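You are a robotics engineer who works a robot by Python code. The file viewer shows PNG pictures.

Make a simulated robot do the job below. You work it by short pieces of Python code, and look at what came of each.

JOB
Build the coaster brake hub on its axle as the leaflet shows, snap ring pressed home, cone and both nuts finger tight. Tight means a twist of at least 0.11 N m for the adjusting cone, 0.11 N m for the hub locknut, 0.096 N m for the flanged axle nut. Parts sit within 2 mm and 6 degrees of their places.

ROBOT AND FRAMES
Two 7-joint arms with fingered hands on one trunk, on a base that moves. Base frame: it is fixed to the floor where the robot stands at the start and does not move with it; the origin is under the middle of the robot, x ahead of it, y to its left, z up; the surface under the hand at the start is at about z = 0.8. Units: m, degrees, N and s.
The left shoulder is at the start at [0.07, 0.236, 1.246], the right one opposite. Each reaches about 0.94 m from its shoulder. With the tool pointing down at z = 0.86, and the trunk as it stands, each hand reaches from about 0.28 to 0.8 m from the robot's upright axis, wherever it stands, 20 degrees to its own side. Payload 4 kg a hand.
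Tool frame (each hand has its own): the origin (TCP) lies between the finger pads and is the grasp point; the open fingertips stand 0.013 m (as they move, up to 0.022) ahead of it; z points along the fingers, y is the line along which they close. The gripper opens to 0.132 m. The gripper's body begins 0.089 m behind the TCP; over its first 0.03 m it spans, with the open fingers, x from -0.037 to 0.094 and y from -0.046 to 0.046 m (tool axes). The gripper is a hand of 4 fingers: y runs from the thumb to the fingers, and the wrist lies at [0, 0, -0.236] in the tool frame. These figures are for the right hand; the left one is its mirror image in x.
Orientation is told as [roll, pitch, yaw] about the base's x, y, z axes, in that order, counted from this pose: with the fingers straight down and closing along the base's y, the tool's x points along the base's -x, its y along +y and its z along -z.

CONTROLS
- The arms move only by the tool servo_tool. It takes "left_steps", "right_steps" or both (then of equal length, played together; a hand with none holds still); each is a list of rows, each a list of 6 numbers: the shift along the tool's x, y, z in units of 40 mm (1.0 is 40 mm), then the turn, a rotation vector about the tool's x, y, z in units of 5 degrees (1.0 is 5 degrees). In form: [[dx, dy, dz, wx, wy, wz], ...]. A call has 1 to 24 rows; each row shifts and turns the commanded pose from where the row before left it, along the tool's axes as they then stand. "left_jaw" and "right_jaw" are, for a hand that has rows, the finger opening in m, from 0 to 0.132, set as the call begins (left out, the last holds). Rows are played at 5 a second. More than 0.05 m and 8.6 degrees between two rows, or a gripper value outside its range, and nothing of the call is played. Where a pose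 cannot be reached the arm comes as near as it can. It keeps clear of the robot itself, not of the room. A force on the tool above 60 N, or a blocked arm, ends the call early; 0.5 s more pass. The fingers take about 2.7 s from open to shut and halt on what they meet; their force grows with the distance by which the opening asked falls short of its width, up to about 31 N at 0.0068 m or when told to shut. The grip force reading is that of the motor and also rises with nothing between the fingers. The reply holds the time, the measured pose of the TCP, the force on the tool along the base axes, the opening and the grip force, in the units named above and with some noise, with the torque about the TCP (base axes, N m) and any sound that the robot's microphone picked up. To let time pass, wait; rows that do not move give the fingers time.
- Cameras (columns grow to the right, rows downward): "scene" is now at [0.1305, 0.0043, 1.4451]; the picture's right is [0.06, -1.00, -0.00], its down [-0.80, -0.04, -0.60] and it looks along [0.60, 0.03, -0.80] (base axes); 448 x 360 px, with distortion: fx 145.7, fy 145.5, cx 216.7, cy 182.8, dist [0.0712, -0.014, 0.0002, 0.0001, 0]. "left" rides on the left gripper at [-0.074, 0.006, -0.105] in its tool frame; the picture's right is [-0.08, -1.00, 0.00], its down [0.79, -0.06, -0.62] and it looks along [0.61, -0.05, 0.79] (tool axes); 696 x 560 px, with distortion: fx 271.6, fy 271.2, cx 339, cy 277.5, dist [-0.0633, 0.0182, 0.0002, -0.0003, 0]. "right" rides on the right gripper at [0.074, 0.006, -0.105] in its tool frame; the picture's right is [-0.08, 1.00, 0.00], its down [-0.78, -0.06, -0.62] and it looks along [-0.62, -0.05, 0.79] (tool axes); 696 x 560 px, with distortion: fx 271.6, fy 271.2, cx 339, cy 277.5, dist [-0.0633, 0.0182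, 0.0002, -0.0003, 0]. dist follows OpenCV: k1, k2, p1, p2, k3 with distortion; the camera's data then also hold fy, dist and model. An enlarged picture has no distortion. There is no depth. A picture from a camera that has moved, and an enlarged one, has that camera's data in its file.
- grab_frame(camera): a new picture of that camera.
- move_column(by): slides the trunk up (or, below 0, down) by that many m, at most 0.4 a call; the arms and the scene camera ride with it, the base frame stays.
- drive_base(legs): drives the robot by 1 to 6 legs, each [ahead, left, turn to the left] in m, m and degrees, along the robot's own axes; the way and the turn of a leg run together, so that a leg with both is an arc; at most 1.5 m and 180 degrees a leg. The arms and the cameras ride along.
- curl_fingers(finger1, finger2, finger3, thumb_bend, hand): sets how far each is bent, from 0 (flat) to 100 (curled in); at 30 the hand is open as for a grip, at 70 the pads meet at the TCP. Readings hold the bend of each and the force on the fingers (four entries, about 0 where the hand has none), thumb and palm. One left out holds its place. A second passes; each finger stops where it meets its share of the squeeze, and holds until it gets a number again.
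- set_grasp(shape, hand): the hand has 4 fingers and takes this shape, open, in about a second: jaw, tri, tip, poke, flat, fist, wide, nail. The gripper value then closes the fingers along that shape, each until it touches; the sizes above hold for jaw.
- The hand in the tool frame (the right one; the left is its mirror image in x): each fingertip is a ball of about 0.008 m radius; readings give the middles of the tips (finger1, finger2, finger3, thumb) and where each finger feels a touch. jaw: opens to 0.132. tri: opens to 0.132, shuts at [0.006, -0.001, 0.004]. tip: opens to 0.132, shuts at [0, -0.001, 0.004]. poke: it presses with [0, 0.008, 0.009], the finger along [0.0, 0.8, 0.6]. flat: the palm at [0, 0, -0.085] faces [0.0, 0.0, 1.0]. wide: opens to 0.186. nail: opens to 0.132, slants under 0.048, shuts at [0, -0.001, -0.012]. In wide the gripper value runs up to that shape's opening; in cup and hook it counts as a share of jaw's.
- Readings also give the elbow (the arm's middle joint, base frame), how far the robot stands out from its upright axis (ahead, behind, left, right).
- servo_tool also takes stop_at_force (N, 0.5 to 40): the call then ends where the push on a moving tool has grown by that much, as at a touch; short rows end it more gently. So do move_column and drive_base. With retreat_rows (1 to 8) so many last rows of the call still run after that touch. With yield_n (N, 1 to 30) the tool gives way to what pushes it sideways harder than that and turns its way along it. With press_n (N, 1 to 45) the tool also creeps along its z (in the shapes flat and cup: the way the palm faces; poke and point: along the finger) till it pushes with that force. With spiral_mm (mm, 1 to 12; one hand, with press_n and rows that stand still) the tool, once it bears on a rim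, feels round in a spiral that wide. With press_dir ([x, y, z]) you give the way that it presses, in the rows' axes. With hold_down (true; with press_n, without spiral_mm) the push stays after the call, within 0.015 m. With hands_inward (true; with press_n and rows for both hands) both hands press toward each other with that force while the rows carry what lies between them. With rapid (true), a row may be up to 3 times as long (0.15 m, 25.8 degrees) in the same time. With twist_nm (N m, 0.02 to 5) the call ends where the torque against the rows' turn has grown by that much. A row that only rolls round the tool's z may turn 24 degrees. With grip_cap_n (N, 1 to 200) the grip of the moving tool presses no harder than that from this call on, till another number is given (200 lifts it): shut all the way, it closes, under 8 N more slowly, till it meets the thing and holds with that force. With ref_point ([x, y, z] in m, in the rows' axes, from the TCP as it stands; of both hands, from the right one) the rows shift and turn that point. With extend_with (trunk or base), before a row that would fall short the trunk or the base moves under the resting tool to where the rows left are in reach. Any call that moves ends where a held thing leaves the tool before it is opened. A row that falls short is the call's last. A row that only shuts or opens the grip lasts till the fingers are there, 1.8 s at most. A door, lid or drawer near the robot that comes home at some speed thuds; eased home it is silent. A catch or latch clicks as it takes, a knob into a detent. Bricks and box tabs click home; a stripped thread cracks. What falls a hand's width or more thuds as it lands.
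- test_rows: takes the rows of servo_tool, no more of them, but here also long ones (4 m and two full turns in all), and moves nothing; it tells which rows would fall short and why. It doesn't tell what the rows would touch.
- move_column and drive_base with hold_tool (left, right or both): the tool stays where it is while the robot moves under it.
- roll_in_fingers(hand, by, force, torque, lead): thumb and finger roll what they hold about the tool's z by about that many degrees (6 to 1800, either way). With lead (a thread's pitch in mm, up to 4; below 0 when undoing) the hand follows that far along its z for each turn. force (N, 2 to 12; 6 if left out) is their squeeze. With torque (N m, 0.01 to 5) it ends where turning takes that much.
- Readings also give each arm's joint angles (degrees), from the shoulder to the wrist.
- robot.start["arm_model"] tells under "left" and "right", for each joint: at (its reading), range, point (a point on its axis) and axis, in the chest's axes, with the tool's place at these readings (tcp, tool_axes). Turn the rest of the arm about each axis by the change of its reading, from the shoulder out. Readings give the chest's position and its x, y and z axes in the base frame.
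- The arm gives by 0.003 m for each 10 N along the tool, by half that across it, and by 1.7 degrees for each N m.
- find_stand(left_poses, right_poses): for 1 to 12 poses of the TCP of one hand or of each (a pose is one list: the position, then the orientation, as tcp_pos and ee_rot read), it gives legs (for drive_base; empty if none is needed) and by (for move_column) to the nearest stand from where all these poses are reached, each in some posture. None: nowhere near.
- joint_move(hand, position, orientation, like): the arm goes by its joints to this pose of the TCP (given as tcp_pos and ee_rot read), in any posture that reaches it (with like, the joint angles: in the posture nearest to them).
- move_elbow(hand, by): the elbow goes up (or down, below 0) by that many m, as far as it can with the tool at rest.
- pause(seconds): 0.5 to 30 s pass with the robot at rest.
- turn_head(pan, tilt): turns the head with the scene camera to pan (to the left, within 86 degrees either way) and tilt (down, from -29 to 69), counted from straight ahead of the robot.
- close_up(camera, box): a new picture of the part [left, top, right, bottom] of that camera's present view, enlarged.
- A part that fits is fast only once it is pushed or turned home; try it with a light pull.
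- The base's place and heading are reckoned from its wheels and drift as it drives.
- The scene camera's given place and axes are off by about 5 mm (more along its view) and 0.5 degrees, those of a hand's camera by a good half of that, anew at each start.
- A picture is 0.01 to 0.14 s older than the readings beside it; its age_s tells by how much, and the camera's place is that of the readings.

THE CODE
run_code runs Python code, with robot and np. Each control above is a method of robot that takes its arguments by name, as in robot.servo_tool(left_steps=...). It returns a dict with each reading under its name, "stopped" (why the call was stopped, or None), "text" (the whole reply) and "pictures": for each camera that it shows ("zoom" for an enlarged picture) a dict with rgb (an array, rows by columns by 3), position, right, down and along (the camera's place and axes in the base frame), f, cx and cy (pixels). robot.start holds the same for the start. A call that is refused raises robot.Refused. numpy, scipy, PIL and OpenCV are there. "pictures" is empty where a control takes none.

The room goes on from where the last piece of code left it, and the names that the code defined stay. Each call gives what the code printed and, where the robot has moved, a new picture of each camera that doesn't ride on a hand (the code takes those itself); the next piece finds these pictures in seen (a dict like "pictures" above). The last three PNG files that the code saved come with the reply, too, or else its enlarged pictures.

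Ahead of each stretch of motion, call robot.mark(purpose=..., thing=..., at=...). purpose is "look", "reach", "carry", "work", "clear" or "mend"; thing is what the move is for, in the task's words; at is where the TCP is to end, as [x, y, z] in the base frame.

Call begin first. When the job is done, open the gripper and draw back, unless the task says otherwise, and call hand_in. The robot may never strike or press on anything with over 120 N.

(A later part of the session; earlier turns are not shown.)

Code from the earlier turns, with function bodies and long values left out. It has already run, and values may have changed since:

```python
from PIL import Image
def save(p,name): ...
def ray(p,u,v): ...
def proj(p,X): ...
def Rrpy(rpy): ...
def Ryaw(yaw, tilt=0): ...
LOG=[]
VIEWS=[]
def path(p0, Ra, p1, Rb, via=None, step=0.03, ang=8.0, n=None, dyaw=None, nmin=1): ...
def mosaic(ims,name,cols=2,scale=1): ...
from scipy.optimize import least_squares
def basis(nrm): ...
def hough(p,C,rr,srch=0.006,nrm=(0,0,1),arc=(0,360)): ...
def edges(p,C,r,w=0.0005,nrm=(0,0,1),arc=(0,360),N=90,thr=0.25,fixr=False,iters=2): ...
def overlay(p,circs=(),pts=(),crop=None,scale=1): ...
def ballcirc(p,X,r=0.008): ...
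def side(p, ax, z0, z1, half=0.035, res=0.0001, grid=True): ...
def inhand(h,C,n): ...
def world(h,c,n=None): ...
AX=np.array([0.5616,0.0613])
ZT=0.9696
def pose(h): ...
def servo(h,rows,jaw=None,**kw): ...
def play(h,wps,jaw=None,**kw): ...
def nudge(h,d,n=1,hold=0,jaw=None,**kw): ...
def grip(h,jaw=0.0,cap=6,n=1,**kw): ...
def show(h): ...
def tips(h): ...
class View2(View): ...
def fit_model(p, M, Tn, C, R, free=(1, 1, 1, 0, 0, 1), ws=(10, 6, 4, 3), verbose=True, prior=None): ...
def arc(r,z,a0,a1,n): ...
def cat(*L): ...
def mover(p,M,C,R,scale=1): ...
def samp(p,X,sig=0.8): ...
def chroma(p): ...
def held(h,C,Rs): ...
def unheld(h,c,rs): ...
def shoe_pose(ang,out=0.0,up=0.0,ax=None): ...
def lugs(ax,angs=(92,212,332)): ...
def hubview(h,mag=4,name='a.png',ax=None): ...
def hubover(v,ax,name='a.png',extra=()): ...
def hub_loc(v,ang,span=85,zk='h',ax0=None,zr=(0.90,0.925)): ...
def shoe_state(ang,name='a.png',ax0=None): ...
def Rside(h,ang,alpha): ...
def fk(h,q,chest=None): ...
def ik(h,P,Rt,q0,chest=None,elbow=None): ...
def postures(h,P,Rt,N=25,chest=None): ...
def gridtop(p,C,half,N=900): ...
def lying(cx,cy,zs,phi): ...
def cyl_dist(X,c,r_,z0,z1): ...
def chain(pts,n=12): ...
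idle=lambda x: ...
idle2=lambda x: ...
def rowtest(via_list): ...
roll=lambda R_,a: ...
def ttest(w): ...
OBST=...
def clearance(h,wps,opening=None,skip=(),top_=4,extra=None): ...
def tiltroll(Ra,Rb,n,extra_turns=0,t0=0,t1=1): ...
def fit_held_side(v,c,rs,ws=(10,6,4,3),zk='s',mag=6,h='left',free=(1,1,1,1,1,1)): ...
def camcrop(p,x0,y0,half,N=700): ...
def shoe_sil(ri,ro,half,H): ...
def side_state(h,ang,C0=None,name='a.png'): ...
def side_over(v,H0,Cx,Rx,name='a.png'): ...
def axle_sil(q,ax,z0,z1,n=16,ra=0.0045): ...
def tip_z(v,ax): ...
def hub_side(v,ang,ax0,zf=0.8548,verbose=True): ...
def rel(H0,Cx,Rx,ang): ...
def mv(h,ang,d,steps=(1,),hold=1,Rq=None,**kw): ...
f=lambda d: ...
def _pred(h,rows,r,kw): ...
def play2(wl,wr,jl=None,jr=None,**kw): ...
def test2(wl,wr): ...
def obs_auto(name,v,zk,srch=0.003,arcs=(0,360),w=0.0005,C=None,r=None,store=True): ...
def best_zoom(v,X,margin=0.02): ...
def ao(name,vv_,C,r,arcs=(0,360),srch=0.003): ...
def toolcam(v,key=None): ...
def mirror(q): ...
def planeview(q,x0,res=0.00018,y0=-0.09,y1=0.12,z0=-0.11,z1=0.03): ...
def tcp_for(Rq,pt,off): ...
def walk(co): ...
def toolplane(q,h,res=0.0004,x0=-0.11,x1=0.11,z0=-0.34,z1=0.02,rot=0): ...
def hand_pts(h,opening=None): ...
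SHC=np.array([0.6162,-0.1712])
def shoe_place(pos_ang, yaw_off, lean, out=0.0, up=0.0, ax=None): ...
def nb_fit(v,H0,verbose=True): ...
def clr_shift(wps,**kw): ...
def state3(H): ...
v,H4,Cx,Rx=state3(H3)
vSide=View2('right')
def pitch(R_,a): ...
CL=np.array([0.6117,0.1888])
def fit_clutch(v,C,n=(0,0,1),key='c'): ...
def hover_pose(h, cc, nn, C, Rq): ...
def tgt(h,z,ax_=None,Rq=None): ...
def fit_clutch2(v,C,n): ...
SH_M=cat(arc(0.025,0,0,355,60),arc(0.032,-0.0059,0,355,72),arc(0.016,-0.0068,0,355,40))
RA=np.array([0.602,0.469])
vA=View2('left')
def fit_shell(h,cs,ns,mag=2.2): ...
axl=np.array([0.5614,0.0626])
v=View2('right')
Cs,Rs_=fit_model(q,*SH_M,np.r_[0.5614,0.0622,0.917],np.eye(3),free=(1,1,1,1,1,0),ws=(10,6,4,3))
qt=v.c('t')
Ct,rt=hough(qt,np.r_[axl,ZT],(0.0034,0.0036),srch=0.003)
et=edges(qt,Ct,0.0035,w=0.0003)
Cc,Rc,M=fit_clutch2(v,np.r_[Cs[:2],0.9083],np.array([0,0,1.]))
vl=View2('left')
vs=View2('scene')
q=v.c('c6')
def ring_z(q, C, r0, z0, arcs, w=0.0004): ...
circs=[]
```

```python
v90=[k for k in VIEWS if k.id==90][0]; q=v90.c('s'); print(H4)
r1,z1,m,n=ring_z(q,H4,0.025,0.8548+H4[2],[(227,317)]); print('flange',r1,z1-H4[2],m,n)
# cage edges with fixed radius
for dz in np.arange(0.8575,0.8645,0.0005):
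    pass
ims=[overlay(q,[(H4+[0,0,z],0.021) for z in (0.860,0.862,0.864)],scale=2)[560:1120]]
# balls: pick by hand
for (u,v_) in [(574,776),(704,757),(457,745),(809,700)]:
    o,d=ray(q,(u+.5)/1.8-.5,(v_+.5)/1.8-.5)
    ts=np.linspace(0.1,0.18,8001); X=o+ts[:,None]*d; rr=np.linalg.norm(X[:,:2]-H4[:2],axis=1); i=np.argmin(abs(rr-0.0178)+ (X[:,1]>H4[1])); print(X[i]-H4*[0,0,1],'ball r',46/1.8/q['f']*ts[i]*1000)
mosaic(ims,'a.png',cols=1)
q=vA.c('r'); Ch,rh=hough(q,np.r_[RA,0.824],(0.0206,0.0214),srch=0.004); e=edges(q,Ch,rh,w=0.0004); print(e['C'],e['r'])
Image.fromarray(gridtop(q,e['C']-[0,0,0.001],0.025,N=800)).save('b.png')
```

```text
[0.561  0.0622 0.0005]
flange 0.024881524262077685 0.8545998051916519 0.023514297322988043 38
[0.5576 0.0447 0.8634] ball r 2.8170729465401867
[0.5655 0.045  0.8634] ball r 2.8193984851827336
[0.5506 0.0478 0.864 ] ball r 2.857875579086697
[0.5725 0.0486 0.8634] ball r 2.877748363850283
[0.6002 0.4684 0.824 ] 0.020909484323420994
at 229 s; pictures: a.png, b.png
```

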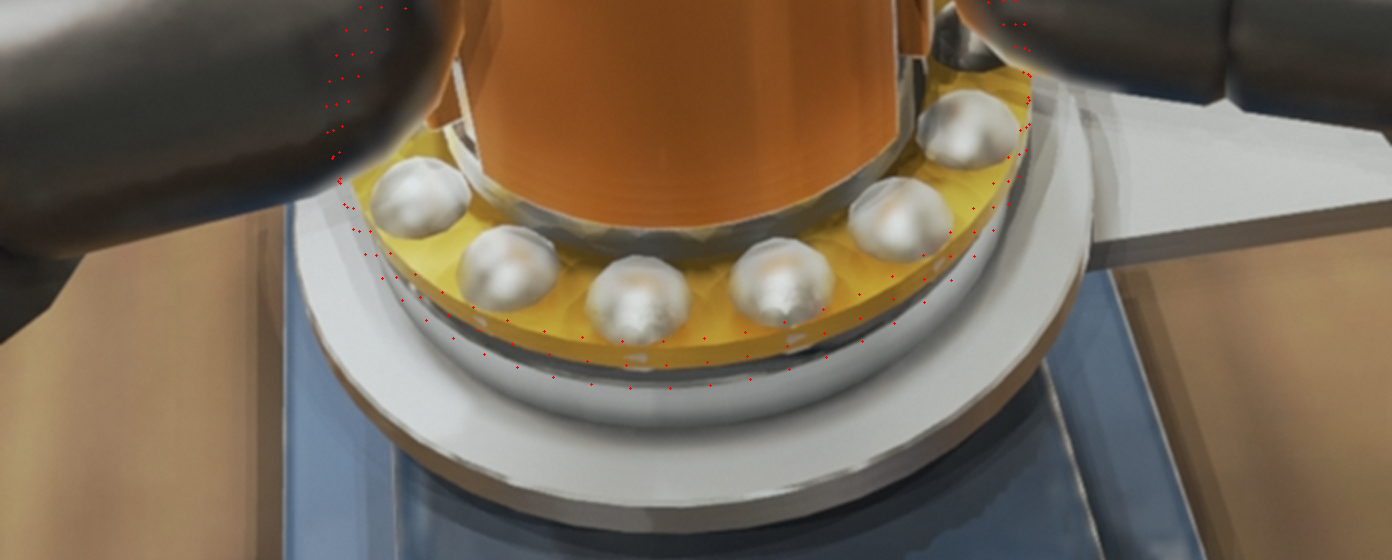

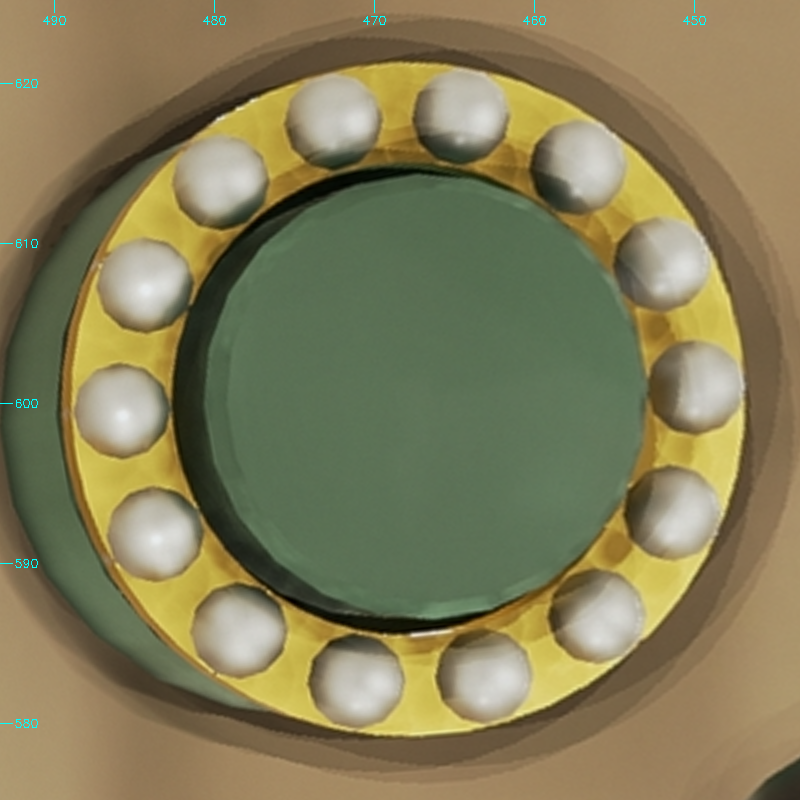

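```python
ZSH=0.9191
OBST['hubshell']=('c',AX,0.032,0.86,0.9128); OBST['hubrim']=('c',AX,0.025,0.86,0.9192); OBST.pop('shellrim'); OBST['shell']=('c',SHC,0.0225,0.8,0.842)
OBST['clutch']=('c',CL,0.0085,0.8,0.836); OBST['lnut']=('c',np.array([0.5537,-0.1888]),0.0098,0.8,0.8138); OBST['fnut']=('c',np.array([0.5592,-0.2394]),0.0115,0.8,0.8187)
OBST['awash']=('c',np.array([0.527,-0.059]),0.0125,0.8,0.825)
SR=np.array([0.5159,-0.1772]); Rsr=Ryaw(15)
p_,R_=pose('right')
wr=[(p_+[0,0,0.012],R_),(p_+[-0.002,0,0.032],R_)]+path(p_+[-0.002,0,0.032],R_,np.r_[SR,0.875],Rsr,via=[[0.535,0.06,0.995],[0.512,-0.04,0.99],[0.515,-0.16,0.92]],n=14)
clearance('right',wr,top_=4)
RAv=e['C'][:2].copy(); Rra=Ryaw(93)
Pg=tcp_for(Rra,np.r_[RAv,0.8238],[0,-0.0015,0.0043])
p_,R_=pose('left')
wl=[(p_,R_)]*8+path(p_,R_,Pg+[0,0,0.002],Rra,via=[Pg+[0,0,0.025]],n=7)
clearance('left',wl,0.056,top_=4); test2(wl,wr)
robot.mark(purpose='reach',thing='second large ball retainer',at=[float(x) for x in Pg])
r=play2(wl,wr,jl=0.056); show('left'); show('right')
RET_M=cat(arc(0.021,0.0009,0,355,72),arc(0.0147,0.0009,-60,60,2))
def fit_ring(v,key,C,r,n=(0,0,1),ws=(10,6,4,3),arcs=((0,355),),free=(1,1,1,1,1,0),chrom=False,extra=()):
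    q=v.c(key); a,b,n=basis(n); Rm=np.stack([a,np.cross(n,a),n],1)
    M=cat(*[arc(r,0,A[0],A[1],max(6,int((A[1]-A[0])/5))) for A in arcs],*extra)
    Cc,Rc=fit_model(chroma(q) if chrom else q,*M,C,Rm,free=free,ws=ws); return Cc,Rc[:,2],mover(q,M[0],Cc,Rc)
v=View2('left'); v.at('r',np.r_[RAv,0.823],3.2); q=v.c('r')
Ch,rh=hough(q,np.r_[RAv,0.824],(0.0207,0.0212),srch=0.003)
Cr,nr,im=fit_ring(v,'r',Ch,0.0209,ws=(3,2)); print(inhand('left',Cr,nr))
q2=dict(q); q2['rgb']=im; T_=tips('left'); mosaic([overlay(q2,[ballcirc(q,T_[1]),ballcirc(q,T_[3],0.009)],scale=1.5)],'a.png',cols=1)
```

```text
clear: [('hubshell', np.float64(10.5), 0, 'ttip'), ('axle', np.float64(13.7), 5, 'idletip'), ('hubrim', np.float64(14.6), 0, 'ttip'), ('stB', np.float64(25.8), 15, 'idletip')]
clear: [('retA', np.float64(3.2), 14, 'ttip'), ('matL', np.float64(7.9), 14, 'ttip'), ('table', np.float64(15.9), 14, 'ttip'), ('leaflet', np.float64(22.9), 14, 'thumb')]
    ['every row is in reach']
t 233.0 stop None | pos [0.5978, 0.4683, 0.8302] rot [-0.2, -0.1, 93.1] F [-0.1, -0.7, 0.7] M [0.0, -0.01, -0.02] open 0.0554 grip 0.1
   tips [[-0.0231, 0.0988, -0.0095], [-0.0008, 0.0353, 0.0055], [0.0233, 0.1012, -0.011], [0.0, -0.0375, 0.0045]] ff [0.1, 0.0, 0.1, 0.1, 0.1, 0.1] q [95.9, 46.7, -125.0, 64.2, -63.3, 16.3, -66.7]
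   >> left joints allow a turn about the tool's z of: [110.0, -250.0]
   >> right joints allow a turn about the tool's z of: [120.0, -230.0]
   est [0.5984 0.4683 0.8301] [-0.07 -0.03 93.03] inn [-0.9  0.   0.1] [ 0.11 -0.19  0.1 ]
t 233.0 stop None | pos [0.5148, -0.1768, 0.8751] rot [-0.1, -0.1, 14.4] F [0.0, -1.2, 0.2] M [-0.03, 0.0, -0.04] open 0.0788 grip 0.1
   tips [[0.0226, 0.0475, 0.0052], [0.0001, 0.0475, 0.0062], [-0.0232, 0.0473, 0.0058], [0.0005, -0.0485, 0.0028]] ff [0.0, 0.0, 0.0, 0.0, 0.0, 0.0] q [107.8, 30.1, -126.5, 104.4, -59.9, 8.2, 57.2]
   >> left joints allow a turn about the tool's z of: [110.0, -250.0]
   >> right joints allow a turn about the tool's z of: [120.0, -230.0]
   est [ 0.515  -0.1769  0.8751] [-0.08 -0.08 14.54] inn [-1.1  0.4  0.1] [-0.07 -0.12 -0.6 ]
C [0.6005 0.4691 0.8244] rpy [ 0.2 -0.  -0. ] med px 0.07 71 / 71
(array([-0.0006, -0.0022,  0.0058]), array([ 0.0025, -0.0004, -1.    ]))
at 233 s; pictures: scene, a.png
```

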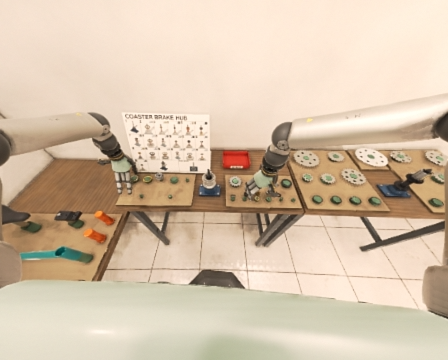

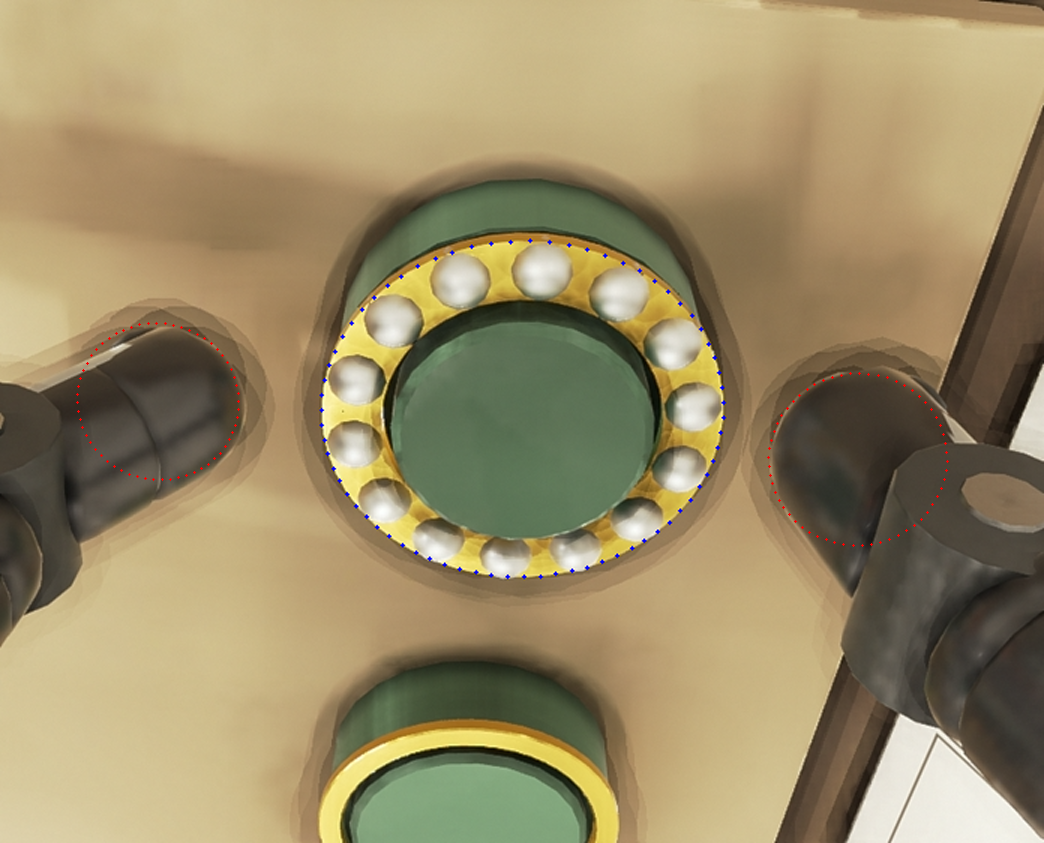

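```python
for L in LOG[:40]:
    print(L['t'],L['left_tcp_pos'],L['left_ee_rot'],L['left_force'],L['left_opening'],L['left_grasp_force'],L['left_fingertips'][1],L['left_fingertips'][3], [l for l in L['text'].split('\n') if 'left_touch' in l])
```

```text
0.9 [0.4404, 0.2049, 1.1818] [-0.1, 0.1, 0.1] [0.2, 0.0, -1.0] 0.1322 0.0 [0.0001, 0.0748, 0.0041] [0.0009, -0.0768, 0.0026] []
4.4 [0.6073, 0.2643, 0.9596] [-0.1, 0.1, 90.1] [-0.3, 0.2, 0.1] 0.0558 0.1 [0.0009, 0.0352, -0.0046] [-0.0003, -0.0381, -0.007] []
5.3 [0.6072, 0.2644, 0.9598] [-0.1, 0.1, 90.1] [-0.4, 0.1, -0.4] 0.1283 0.1 [-0.0002, 0.0742, 0.0057] [0.0006, -0.0734, 0.0047] []
7.5 [0.6089, 0.2525, 0.8677] [0.2, -35.2, 89.7] [-0.9, 0.1, -0.2] 0.0537 0.1 [-0.0004, 0.0346, 0.0053] [0.0006, -0.0369, 0.0034] []
10.4 [0.6067, 0.2584, 0.8247] [-0.2, -35.2, 90.0] [-0.9, 0.2, 0.1] 0.0548 0.0 [-0.0002, 0.0358, 0.0043] [0.0006, -0.0369, 0.0034] []
11.0 [0.6097, 0.2565, 0.826] [-0.2, -35.2, 90.0] [0.5, 0.1, 0.2] 0.0548 0.1 [-0.0002, 0.0358, 0.0043] [0.0006, -0.0369, 0.0034] []
12.7 [0.6089, 0.2562, 0.8259] [-0.1, -35.2, 90.0] [-2.5, -1.0, 0.8] 0.0363 5.5 [-0.0004, 0.0252, 0.0052] [-0.0004, -0.0259, 0.003] ['left_touch: [-, [0.0005, 0.0214, 0.0061], [0.0277, 0.093, 0.0012], [0.0, -0.0192, 0.0036]]']
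14.2 [0.6088, 0.257, 0.8257] [-0.2, -35.2, 90.0] [0.0, -0.1, 0.5] 0.0491 0.1 [-0.001, 0.0319, 0.0053] [0.0, -0.0329, 0.0031] []
15.0 [0.609, 0.2569, 0.8292] [2.2, -34.8, 88.7] [0.7, 0.2, 0.3] 0.0491 0.1 [-0.001, 0.0319, 0.0053] [0.0, -0.0329, 0.0031] []
16.3 [0.608, 0.2574, 0.8268] [2.2, -34.8, 88.7] [0.6, -0.7, 0.4] 0.0395 3.5 [0.0001, 0.0263, 0.0054] [0.0001, -0.0296, 0.0036] ['left_touch: [-, [0.0, 0.0203, 0.0053], -, [-0.0005, -0.0213, 0.0049]]']
17.8 [0.6077, 0.2556, 0.8676] [2.1, -34.8, 88.7] [-0.2, -0.1, -0.5] 0.0392 2.8 [0.0001, 0.0263, 0.0054] [0.0001, -0.0296, 0.0036] ['left_touch: [-, [-0.0001, 0.0197, 0.005], -, [-0.0007, -0.0207, 0.0046]]']
21.1 [0.5568, 0.0638, 0.9942] [1.8, -34.9, -0.8] [1.4, 0.9, 0.6] 0.0392 2.8 [0.0001, 0.0263, 0.0054] [0.0001, -0.0296, 0.0036] ['left_touch: [-, [0.0004, 0.0199, 0.0048], -, [-0.0003, -0.0213, 0.0035]]']
22.8 [0.5594, 0.063, 0.8839] [2.0, -35.0, -1.0] [0.2, 0.0, 1.1] 0.0392 3.1 [0.0001, 0.0263, 0.0054] [0.0001, -0.0296, 0.0036] ['left_touch: [-, [-0.0004, 0.0207, 0.0051], -, [-0.0008, -0.0209, 0.0045]]']
24.0 [0.5586, 0.0626, 0.8672] [2.0, -35.0, -0.9] [-0.8, -1.3, 0.4] 0.0392 3.4 [0.0001, 0.0263, 0.0054] [0.0001, -0.0296, 0.0036] ['left_touch: [-, [0.0006, 0.0201, 0.0051], -, [0.001, -0.022, 0.0032]]']
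24.9 [0.5586, 0.063, 0.8671] [2.0, -35.0, -0.9] [0.1, -0.3, 0.2] 0.1307 0.1 [0.0004, 0.0718, 0.0055] [0.0, -0.0717, 0.0048] []
28.4 [0.5597, 0.2374, 0.8699] [-0.1, 0.1, 46.0] [0.0, 0.5, -0.2] 0.1002 0.1 [0.0001, 0.0577, 0.0042] [-0.0001, -0.0603, 0.0018] []
30.2 [0.5595, 0.237, 0.8389] [-0.1, 0.1, 46.0] [0.6, 0.4, 0.7] 0.0314 0.1 [0.0003, 0.0236, -0.0106] [-0.0001, -0.0257, -0.0124] []
31.8 [0.5593, 0.2395, 0.8166] [0.0, -0.6, 70.0] [0.5, -0.5, 0.8] 0.0264 0.1 [-0.0006, 0.0209, -0.0112] [-0.0004, -0.023, -0.0132] []
32.4 [0.5594, 0.2392, 0.8122] [0.4, 0.2, 70.0] [-0.2, 0.1, 0.2] 0.0264 0.0 [-0.0006, 0.0209, -0.0112] [-0.0004, -0.023, -0.0132] []
33.2 [0.5582, 0.2389, 0.8081] [0.4, 0.1, 70.0] [-0.2, -1.5, 0.1] 0.0264 0.0 [-0.0006, 0.0209, -0.0112] [-0.0004, -0.023, -0.0132] []
34.7 [0.5579, 0.2385, 0.8059] [0.5, 0.2, 70.0] [0.6, -0.2, 1.7] 0.0264 0.0 [-0.0006, 0.0209, -0.0112] [-0.0004, -0.023, -0.0132] ['left_touch: [-, [0.0013, 0.0501, -0.0137], -, -]']
36.4 [0.5584, 0.2379, 0.8048] [0.3, 0.1, 70.0] [-0.6, 0.2, 3.8] 0.0218 0.0 [0.0001, 0.0176, -0.0108] [-0.0001, -0.0199, -0.0129] ['left_touch: [-, [-0.0012, 0.0167, -0.0029], [0.0235, 0.0984, -0.0036], [0.0, -0.0205, -0.0028]]']
37.7 [0.5578, 0.2371, 0.8061] [0.6, 0.1, 70.0] [-0.9, -0.1, 2.4] 0.0123 5.0 [-0.0006, 0.0134, -0.0111] [-0.0005, -0.0172, -0.013] ['left_touch: [[-0.023, 0.0984, -0.0014], [0.0005, 0.0081, -0.0035], [0.0232, 0.0977, -0.0011], [-0.0006, -0.0101, -0.0045]]']
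39.2 [0.5592, 0.2375, 0.8451] [0.2, 0.2, 70.0] [0.4, 0.1, -0.4] 0.0121 5.6 [-0.0006, 0.0134, -0.0111] [0.0, -0.0158, -0.0138] ['left_touch: [-, [-0.0005, 0.009, -0.0029], -, [-0.0009, -0.0096, -0.0032]]']
42.5 [0.5571, 0.0626, 0.9889] [-0.5, 0.4, 70.1] [0.2, -0.7, 0.7] 0.012 5.2 [-0.0006, 0.0134, -0.0111] [0.0, -0.0158, -0.0138] ['left_touch: [-, [0.0006, 0.0087, -0.0045], -, [-0.0016, -0.0098, -0.004]]']
43.4 [0.5598, 0.0622, 0.9701] [0.0, -0.2, 69.7] [-0.7, -0.3, 0.4] 0.012 4.8 [-0.0006, 0.0134, -0.0111] [0.0, -0.0158, -0.0138] ['left_touch: [-, [-0.0007, 0.0088, -0.0035], -, [-0.001, -0.01, -0.004]]']
44.5 [0.5591, 0.0619, 0.9579] [0.0, -0.2, 69.7] [-1.0, -0.5, -0.1] 0.012 4.7 [0.0001, 0.0132, -0.0106] [0.0, -0.0171, -0.0121] ['left_touch: [-, [-0.0001, 0.0079, -0.0041], -, [-0.0019, -0.0108, -0.0032]]']
47.6 [0.5588, 0.0637, 0.8897] [-0.1, -0.1, 70.0] [0.3, -1.4, -0.7] 0.0119 5.1 [0.0001, 0.0132, -0.0106] [0.0, -0.0171, -0.0121] ['left_touch: [-, [0.001, 0.0077, -0.0044], -, [-0.0009, -0.0109, -0.0035]]']
48.5 [0.5589, 0.0641, 0.89] [-0.1, -0.1, 70.0] [0.4, 0.4, 0.1] 0.1228 0.0 [-0.0001, 0.072, 0.006] [0.0005, -0.0694, 0.0051] []
51.9 [0.5524, 0.192, 0.8407] [0.1, 0.2, -0.1] [-0.2, -0.1, -0.7] 0.026 0.1 [-0.0001, 0.0194, 0.0053] [0.0002, -0.0229, 0.0044] []
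53.2 [0.553, 0.1931, 0.8223] [0.0, 0.1, 0.0] [-0.8, 0.2, 1.6] 0.0261 0.0 [-0.0001, 0.0194, 0.0053] [-0.0006, -0.0219, 0.0028] ['left_touch: [-, -, -, [-0.0013, -0.025, 0.0145]]']
54.5 [0.5531, 0.1929, 0.8222] [0.0, 0.1, 0.0] [0.3, 0.0, 1.1] 0.014 3.0 [0.0008, 0.013, 0.0041] [0.0006, -0.0161, 0.0028] ['left_touch: [-, [-0.0004, 0.007, 0.0057], -, [-0.0008, -0.0135, 0.0084]]']
56.4 [0.5526, 0.1913, 0.8676] [0.1, 0.1, 0.0] [0.3, 0.5, -0.3] 0.0147 2.6 [-0.0001, 0.013, 0.0039] [0.0006, -0.0161, 0.0028] ['left_touch: [-, [0.0002, 0.0077, 0.0035], -, [0.0002, -0.0085, 0.0038]]']
58.8 [0.5607, 0.0629, 1.0023] [-0.3, 0.2, 0.0] [0.3, -0.4, -0.1] 0.0147 2.8 [-0.0001, 0.013, 0.0039] [0.0006, -0.0161, 0.0028] ['left_touch: [-, [-0.0006, 0.0071, 0.0032], -, [-0.0001, -0.0072, 0.0033]]']
64.0 [0.5621, 0.0641, 0.8959] [-0.3, -0.3, 0.0] [-0.3, -1.0, 0.0] 0.0147 2.8 [-0.0001, 0.013, 0.0039] [0.0006, -0.0161, 0.0028] ['left_touch: [-, [-0.0002, 0.0072, 0.0046], -, [0.0003, -0.0081, 0.0036]]']
65.7 [0.5623, 0.0643, 0.896] [-0.3, -0.3, 0.0] [-0.2, -0.1, -0.2] 0.0364 0.0 [-0.0004, 0.0254, 0.0046] [-0.0002, -0.0264, 0.0029] []
68.5 [0.4903, 0.1736, 0.8588] [0.4, 0.1, -14.4] [-0.3, 0.2, -0.8] 0.0365 0.1 [-0.0004, 0.0254, 0.0046] [-0.0004, -0.028, 0.003] []
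69.4 [0.4905, 0.1764, 0.8352] [0.0, 0.1, -14.4] [-0.1, -0.7, -0.3] 0.0365 0.0 [-0.0004, 0.0254, 0.0046] [-0.0004, -0.028, 0.003] []
70.7 [0.4904, 0.1763, 0.8349] [0.0, 0.0, -14.4] [0.1, 0.6, 0.1] 0.0216 3.2 [0.0004, 0.0179, 0.0048] [0.0006, -0.0199, 0.0032] ['left_touch: [-, [0.0031, 0.0127, 0.0046], -, [0.0021, -0.0118, 0.0028]]']
72.1 [0.489, 0.1762, 0.8835] [0.0, 0.0, -14.4] [0.5, -0.1, 0.1] 0.0216 3.1 [0.0004, 0.0179, 0.0048] [0.0006, -0.0199, 0.0032] ['left_touch: [-, [0.003, 0.0124, 0.005], -, [0.0016, -0.0118, 0.0033]]']
at 233 s; pictures: none, as the robot has not moved
```

```python
Rq=Rrpy([2,0,93]); Pg=tcp_for(Rq,Cr+[0,0,-0.0009+0.0005],[0,-0.0012,0.0045]); print(Pg-pose('left')[0])
r=play('left',[(Pg,Rq)]*2)
r=grip('left',0.036,3.5,n=2)
v=View2('left'); v.at('r',Cr,3.2); Cr2,nr2,im=fit_ring(v,'r',Cr,0.0209,ws=(10,5,3,2)); print(inhand('left',Cr2,nr2))
Image.fromarray(im).save('a.png')
```

```text
[ 0.0011  0.0007 -0.0017]
t 235.3 stop None | pos [0.599, 0.4706, 0.8279] rot [2.1, 0.0, 92.6] F [-0.4, 0.2, -0.4] M [-0.03, 0.01, -0.02] open 0.0387 grip 3.5
   tips [[-0.0232, 0.0935, -0.0054], [-0.0002, 0.0269, 0.0044], [0.0229, 0.0945, -0.0057], [-0.0002, -0.0289, 0.0028]] ff [0.0, 2.9, 0.0, 0.0, 3.0, 0.1] q [95.1, 44.1, -126.0, 59.9, -64.7, 19.4, -68.8]
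   >> left_touch: [-, [0.0007, 0.0205, 0.0053], -, [-0.0003, -0.0208, 0.0042]]
   >> left joints allow a turn about the tool's z of: [110.0, -250.0]
   est [0.5992 0.4696 0.8283] [ 2.05 -0.   92.79] inn [-0.3  1.2 -0.6] [-0.    0.07 -0.28]
C [0.6001 0.4694 0.8245] rpy [-1.7 -0.5  0. ] med px 0.36 62 / 71
(array([ 0.0002, -0.001 ,  0.0039]), array([-0.0302,  0.0417, -0.9987]))
at 235 s; pictures: scene, a.png
```

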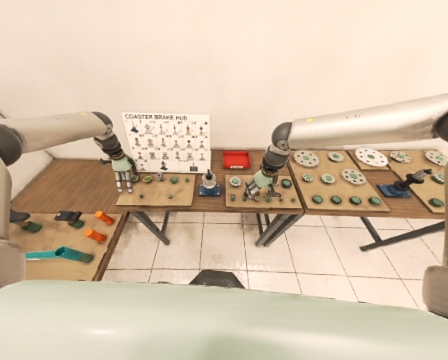

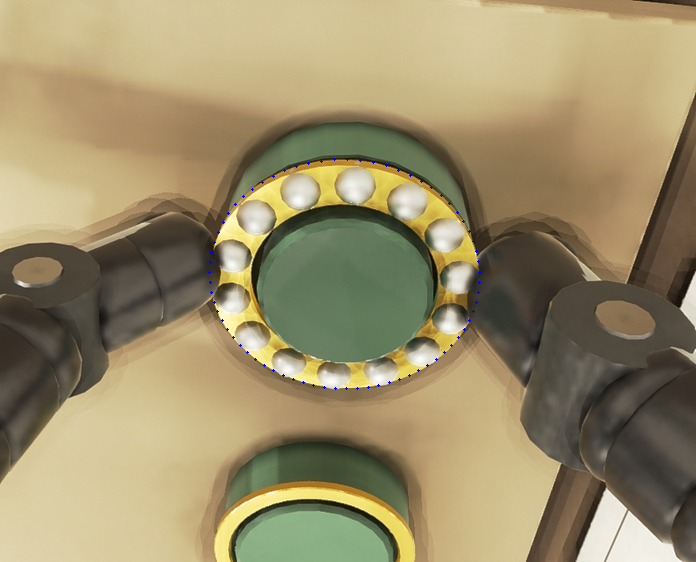

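```python
robot.mark(purpose='carry',thing='second large ball retainer',at=[0.5616,0.0613,0.931])
def ring_model(ro,ri,t,az,near=70,far=60,inner=True):
    L=[arc(ro,-t,az-near,az+near,36),arc(ro,0,az+180-far,az+180+far,30)]
    if inner: L+=[arc(ri,0,az-70,az+70,28),arc(ri,-t,az+180-55,az+180+55,22)]
    return cat(*L)
def fit_flat(v,key,C,n,ro,ri,t,ws=(8,5,3,2),chrom=False,free=(1,1,1,1,1,0),**kw):
    q=v.c(key); a,b,n=basis(n); Rm=np.stack([a,np.cross(n,a),n],1); d=Rm.T@(q['position']-C); az=np.degrees(np.arctan2(d[1],d[0]))
    M=ring_model(ro,ri,t,az,**kw); Cc,Rc=fit_model(chroma(q) if chrom else q,*M,C,Rm,free=free,ws=ws); return Cc,Rc[:,2],mover(q,M[0],Cc,Rc)
Cr2,nr2,im0=fit_flat(v,'r',Cr2,np.array([0,0,1.]),0.0209,0.0147,0.0018,chrom=True,ws=(5,3,2)); cc,nn=inhand('left',Cr2,nr2); print(cc*1000,nn)
p_,R_=pose('left')
r=play('left',[(p_+[0,0,z],R_) for z in (0.003,0.009,0.02,0.04)]); show('left')
v=View2('left'); v.at('r',world('left',cc),3.5); Cr2,nr2,im=fit_flat(v,'r',*world('left',cc,nn),0.0209,0.0147,0.0018,chrom=True); cc,nn=inhand('left',Cr2,nr2); print(cc*1000,nn)
mosaic([im0,im],'a.png')
```

```text
C [0.6002 0.4692 0.825 ] rpy [-0.1 -0.6  0. ] med px 0.64 97 / 116
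[ 0.4037 -1.1366  3.5007] [-0.0026  0.0457 -0.9989]
t 236.6 stop None | pos [0.6, 0.4705, 0.8689] rot [1.9, 0.0, 92.6] F [0.1, 0.9, 0.5] M [0.02, 0.04, 0.01] open 0.0387 grip 3.3
   tips [[-0.023, 0.0903, -0.0014], [-0.0002, 0.0269, 0.0044], [0.0229, 0.0945, -0.0057], [-0.0002, -0.0289, 0.0028]] ff [0.1, 3.0, 0.1, 0.0, 2.9, 0.0] q [99.9, 45.7, -125.5, 62.8, -69.0, 19.3, -69.2]
   >> left_touch: [-, [0.0005, 0.0207, 0.0049], -, [0.0002, -0.0215, 0.0037]]
   >> left joints allow a turn about the tool's z of: [110.0, -250.0]
   est [0.5993 0.4698 0.8686] [ 1.99  0.01 92.73] inn [0.8 0.9 0.4] [ 0.02 -0.12 -0.19]
C [0.6001 0.4688 0.8645] rpy [ 0.4 -0.6 -0. ] med px 0.53 115 / 116
[ 0.8404 -1.0605  4.0197] [ 0.0056  0.0445 -0.999 ]
at 237 s; pictures: scene, a.png
```

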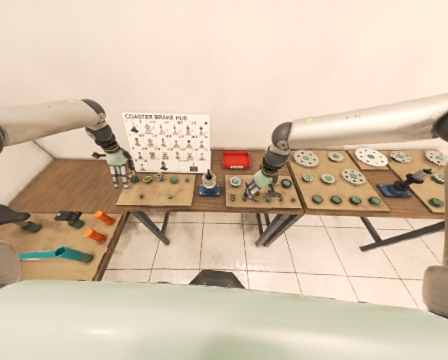

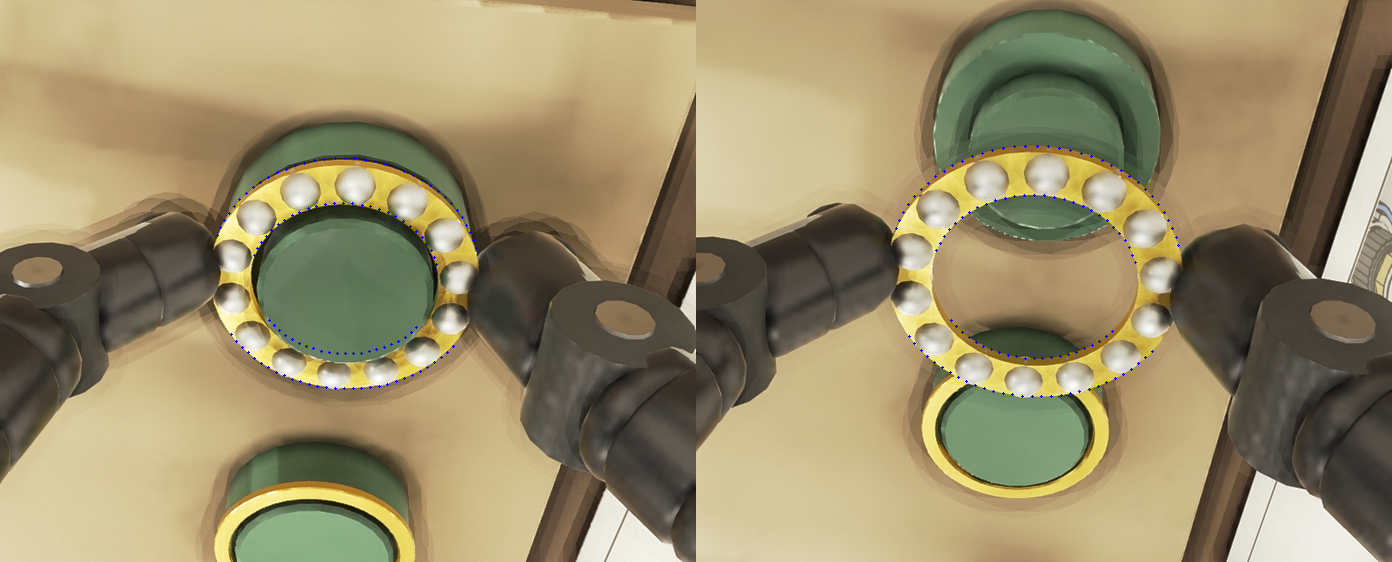

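```python
p_,R_=pose('left')
Ph,Rh=hover_pose('left',cc,nn,np.r_[AX,0.985],Rrpy([2,0,100]))
w=path(p_,R_,Ph,Rh,via=[[0.59,0.40,0.94],[0.572,0.17,0.995],Ph+[0,0.012,0.006]],n=15); clearance('left',w,top_=3)
r=play('left',w+[w[-1]]); show('left')
v=View2('left'); v.at('r',world('left',cc),3.5); Cr2,nr2,im=fit_flat(v,'r',*world('left',cc,nn),0.0209,0.0147,0.0018,chrom=True); cc,nn=inhand('left',Cr2,nr2); print(cc*1000,nn)
v.at('s',np.r_[AX,0.925],2.8); q=v.c('s')
Cs,Rs_=fit_model(q,*SH_M,np.r_[AX,0.9186],np.eye(3),free=(1,1,1,0,0,0),ws=(14,8,4,3))
mosaic([im,mover(q,SH_M[0],Cs,Rs_)],'a.png')
```

```text
clear: [('axle', np.float64(18.1), 14, 'ttip'), ('retA', np.float64(41.3), 0, 'ttip'), ('st1', np.float64(52.5), 0, 'idletip')]
t 240.9 stop None | pos [0.5609, 0.0618, 0.9888] rot [2.6, 0.3, 100.2] F [0.3, 0.1, -0.6] M [-0.01, -0.02, 0.01] open 0.0384 grip 3.5
   tips [[-0.023, 0.0903, -0.0014], [-0.0002, 0.0269, 0.0044], [0.0229, 0.0945, -0.0057], [-0.0002, -0.0289, 0.0028]] ff [0.0, 2.8, 0.0, 0.0, 2.8, 0.1] q [113.8, 13.0, -116.6, 86.4, -70.5, 26.8, -7.6]
   >> left_touch: [-, [0.0001, 0.0205, 0.0049], -, [0.0, -0.0215, 0.0036]]
   >> left joints allow a turn about the tool's z of: [180.0, -180.0]
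   est [0.5608 0.0618 0.9888] [  2.59   0.3  100.16] inn [ 0.3 -0.2 -0.3] [0.01 0.05 0.2 ]
C [0.5625 0.0606 0.9847] rpy [-0.2  0.3 -0. ] med px 0.37 113 / 116
[ 1.1255 -1.1608  4.312 ] [ 0.0016  0.0395 -0.9992]
C [0.5624 0.0623 0.9187] rpy [0. 0. 0.] med px 0.48 152 / 172
at 241 s; pictures: scene, a.png
```

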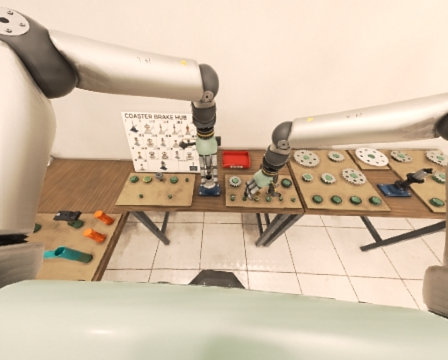

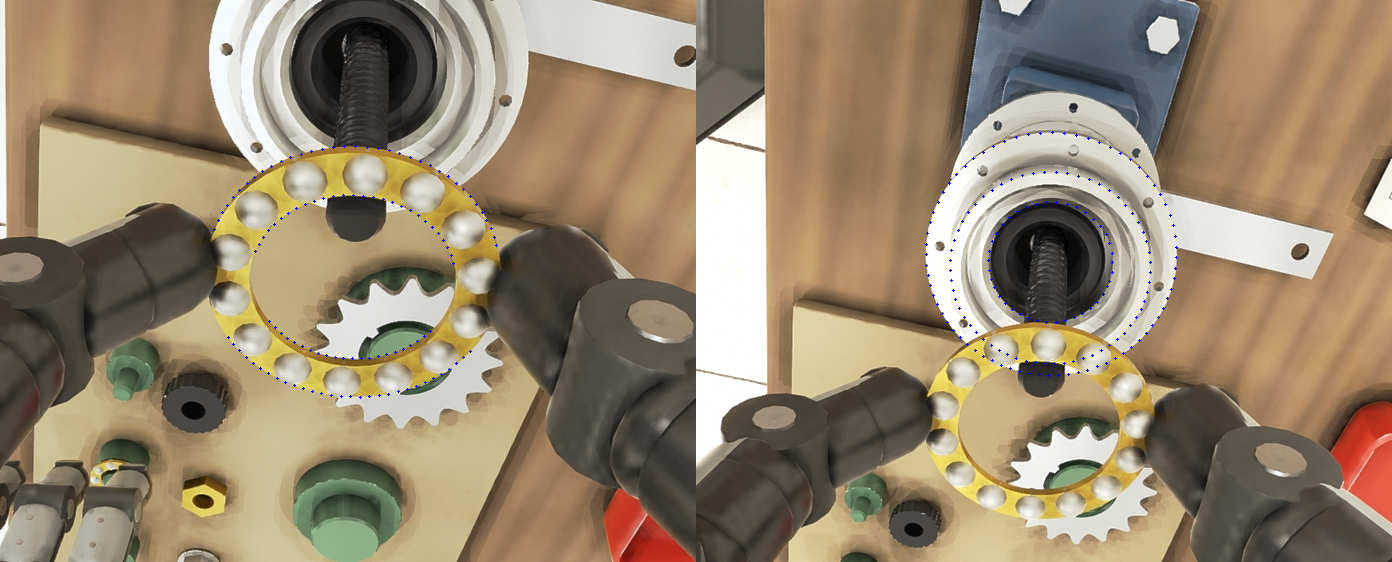

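```python
cc=np.array([0.0008,-0.0011,0.0039]); axl=Cs[:2].copy()
w=[tgt('left',z) for z in (0.975,0.958,0.942,0.933,0.931)]
r=play('left',w+[w[-1]]); show('left')
v=View2('left'); v.at('r',world('left',cc)+[0,0,-0.008],2.5); q=v.c('r')
Cr2,nr2,im=fit_flat(v,'r',*world('left',cc,nn),0.021,0.0147,0.0018,chrom=True); print(inhand('left',Cr2,nr2))
az=100; SH_N2=cat(arc(0.025,0,az-60,az+60,30),arc(0.032,-0.0059,az-75,az+75,50),arc(0.032,-0.0059,az+130,az+230,24),arc(0.032,-0.0495,az-45,az+45,24))
Cs,Rs_=fit_model(q,*SH_N2,np.r_[axl,0.9186],np.eye(3),free=(1,1,1,0,0,0),ws=(8,4,3))
q2=dict(q); q2['rgb']=im; Image.fromarray(mover(q2,SH_N2[0],Cs,Rs_,1.6)).save('a.png')
```

```text
t 242.2 stop None | pos [0.5614, 0.0628, 0.9351] rot [2.6, 0.2, 100.2] F [0.3, 0.8, 0.3] M [-0.01, -0.01, 0.02] open 0.0384 grip 3.7
   tips [[-0.023, 0.0903, -0.0014], [-0.0002, 0.0269, 0.0044], [0.0229, 0.0945, -0.0057], [-0.0002, -0.0289, 0.0028]] ff [0.0, 2.8, 0.0, 0.0, 2.8, 0.0] q [108.3, 12.9, -118.2, 86.0, -67.2, 21.9, -7.2]
   >> left_touch: [-, [-0.0005, 0.0199, 0.0047], -, [-0.0006, -0.0204, 0.0036]]
   >> left joints allow a turn about the tool's z of: [180.0, -180.0]
   est [0.5614 0.0629 0.935 ] [  2.61   0.24 100.22] inn [ 0.1 -0.1  0.2] [ 0.07  0.   -0.03]
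C [0.5625 0.0615 0.9301] rpy [1.  0.3 0. ] med px 0.47 102 / 116
(array([ 0.0018, -0.0011,  0.0047]), array([ 0.022 ,  0.0445, -0.9988]))
C [0.5622 0.0627 0.9205] rpy [0. 0. 0.] med px 0.79 122 / 128
at 242 s; pictures: scene, a.png
```

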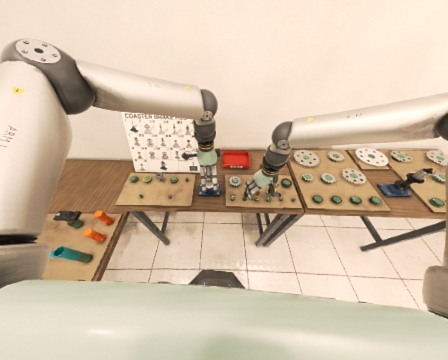

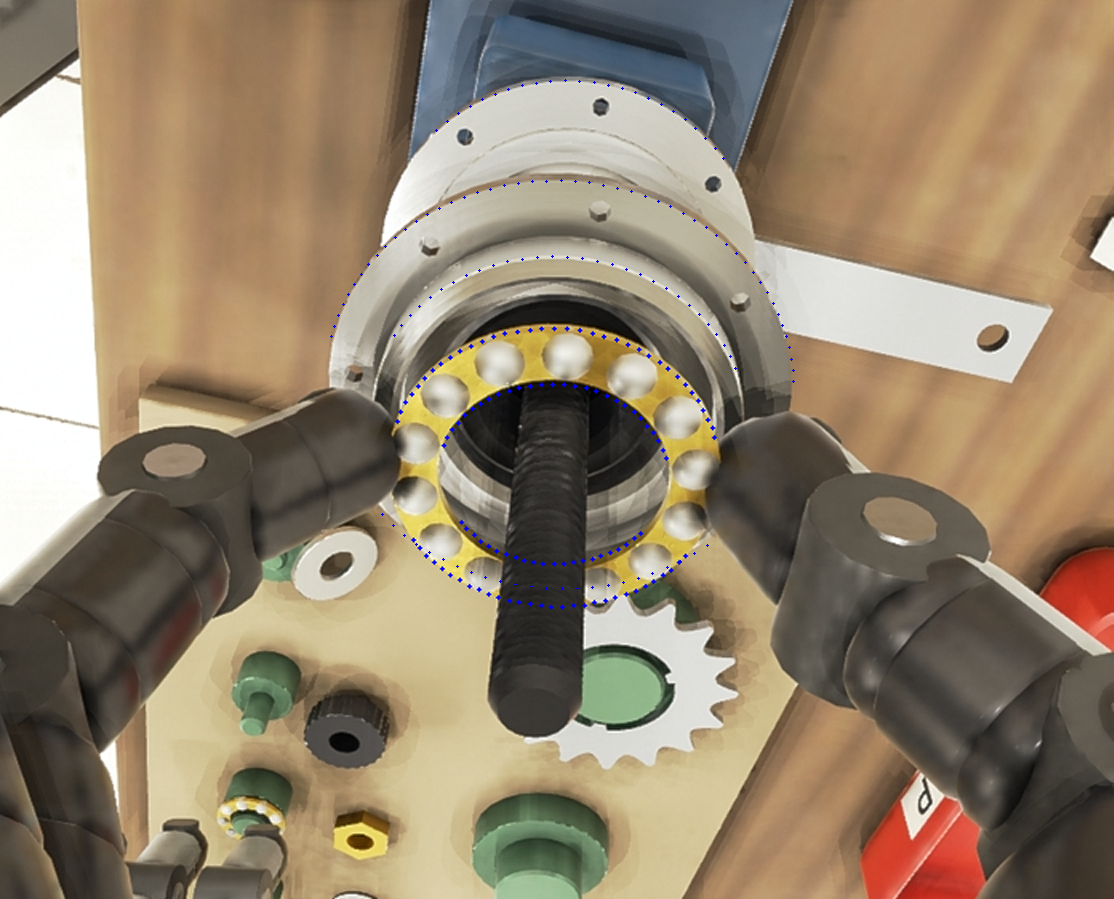

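```python
def hub_fit(v,ax0,keys=('r','t'),zsh=0.9186,show_=None,extra=None,tipr=0.0035):
    # joint fit of the axle tip and the shell's near arcs; gives axis x,y and the view's z error
    az=np.degrees(np.arctan2(*(v.c()['position'][:2]-ax0)[::-1]))
    q=v.c(keys[0]); qt=v.c(keys[1])
    Ct,rt=hough(qt,np.r_[ax0,ZT],(0.0034,0.0036),srch=0.003); et=edges(qt,Ct,tipr,w=0.0003,fixr=False)
    M=cat(arc(0.032,-0.0059,az-70,az+70,50)) if extra is None else extra
    Cs,_=fit_model(q,*M,np.r_[ax0,zsh],np.eye(3),free=(1,1,0,0,0,0),ws=(8,4,2),verbose=False)
    o=q['position']; z2=zsh+M[0][:,2].mean(); near=Cs[:2]+M[0][:,:2].mean(0)
    k1=(et['C'][:2]-o[:2])/(o[2]-ZT); k2=(near-o[:2])/(o[2]-z2)
    # true = apparent - k*dz
    A=np.array([[1,0,k1[0]],[0,1,k1[1]],[1,0,k2[0]],[0,1,k2[1]]]); s=np.linalg.lstsq(np.r_[A,[[0,0,0.15]]],np.r_[et['C'][:2]-ax0,Cs[:2]-ax0,0],rcond=None)[0]
    print('tip',et['C'],round(et['r']*1000,2),'body',Cs,'-> axis',ax0+s[:2],'dz',round(s[2]*1000,2))
    if show_: mosaic([mover(q,M[0],Cs,np.eye(3)),overlay(qt,[(et['C'],et['r'])])],show_)
    return np.r_[ax0+s[:2],s[2]]
v.at('t',np.r_[AX,ZT],6); v.at('r4',np.r_[AX,0.92],3.6)
H=hub_fit(v,axl,keys=('r4','t'),show_='a.png')
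Cr2,nr2,im=fit_flat(v,'r4',*world('left',cc,nn),0.0209,0.0147,0.0018,chrom=True); print(inhand('left',Cr2,nr2))
Cr3,nr3,im=fit_flat(v,'r4',*world('left',cc,nn),0.0209,0.0147,0.0018,chrom=True,free=(1,1,0,1,1,0)); print(inhand('left',Cr3,nr3))
Image.fromarray(im).resize((1392,1120)).save('b.png')
```

```text
tip [0.562  0.0618 0.9696] 3.53 body [0.5622 0.063  0.9186] -> axis [0.5619 0.0634] dz 1.39
C [0.5625 0.0619 0.9304] rpy [0.4 0.5 0. ] med px 0.42 101 / 116
(array([ 0.0014, -0.0012,  0.0044]), array([ 0.0137,  0.0381, -0.9992]))
C [0.5624 0.0622 0.9309] rpy [0.9 0.6 0. ] med px 0.54 102 / 116
(array([ 0.0011, -0.0012,  0.0039]), array([ 0.0211,  0.0388, -0.999 ]))
at 242 s; pictures: a.png, b.png
```

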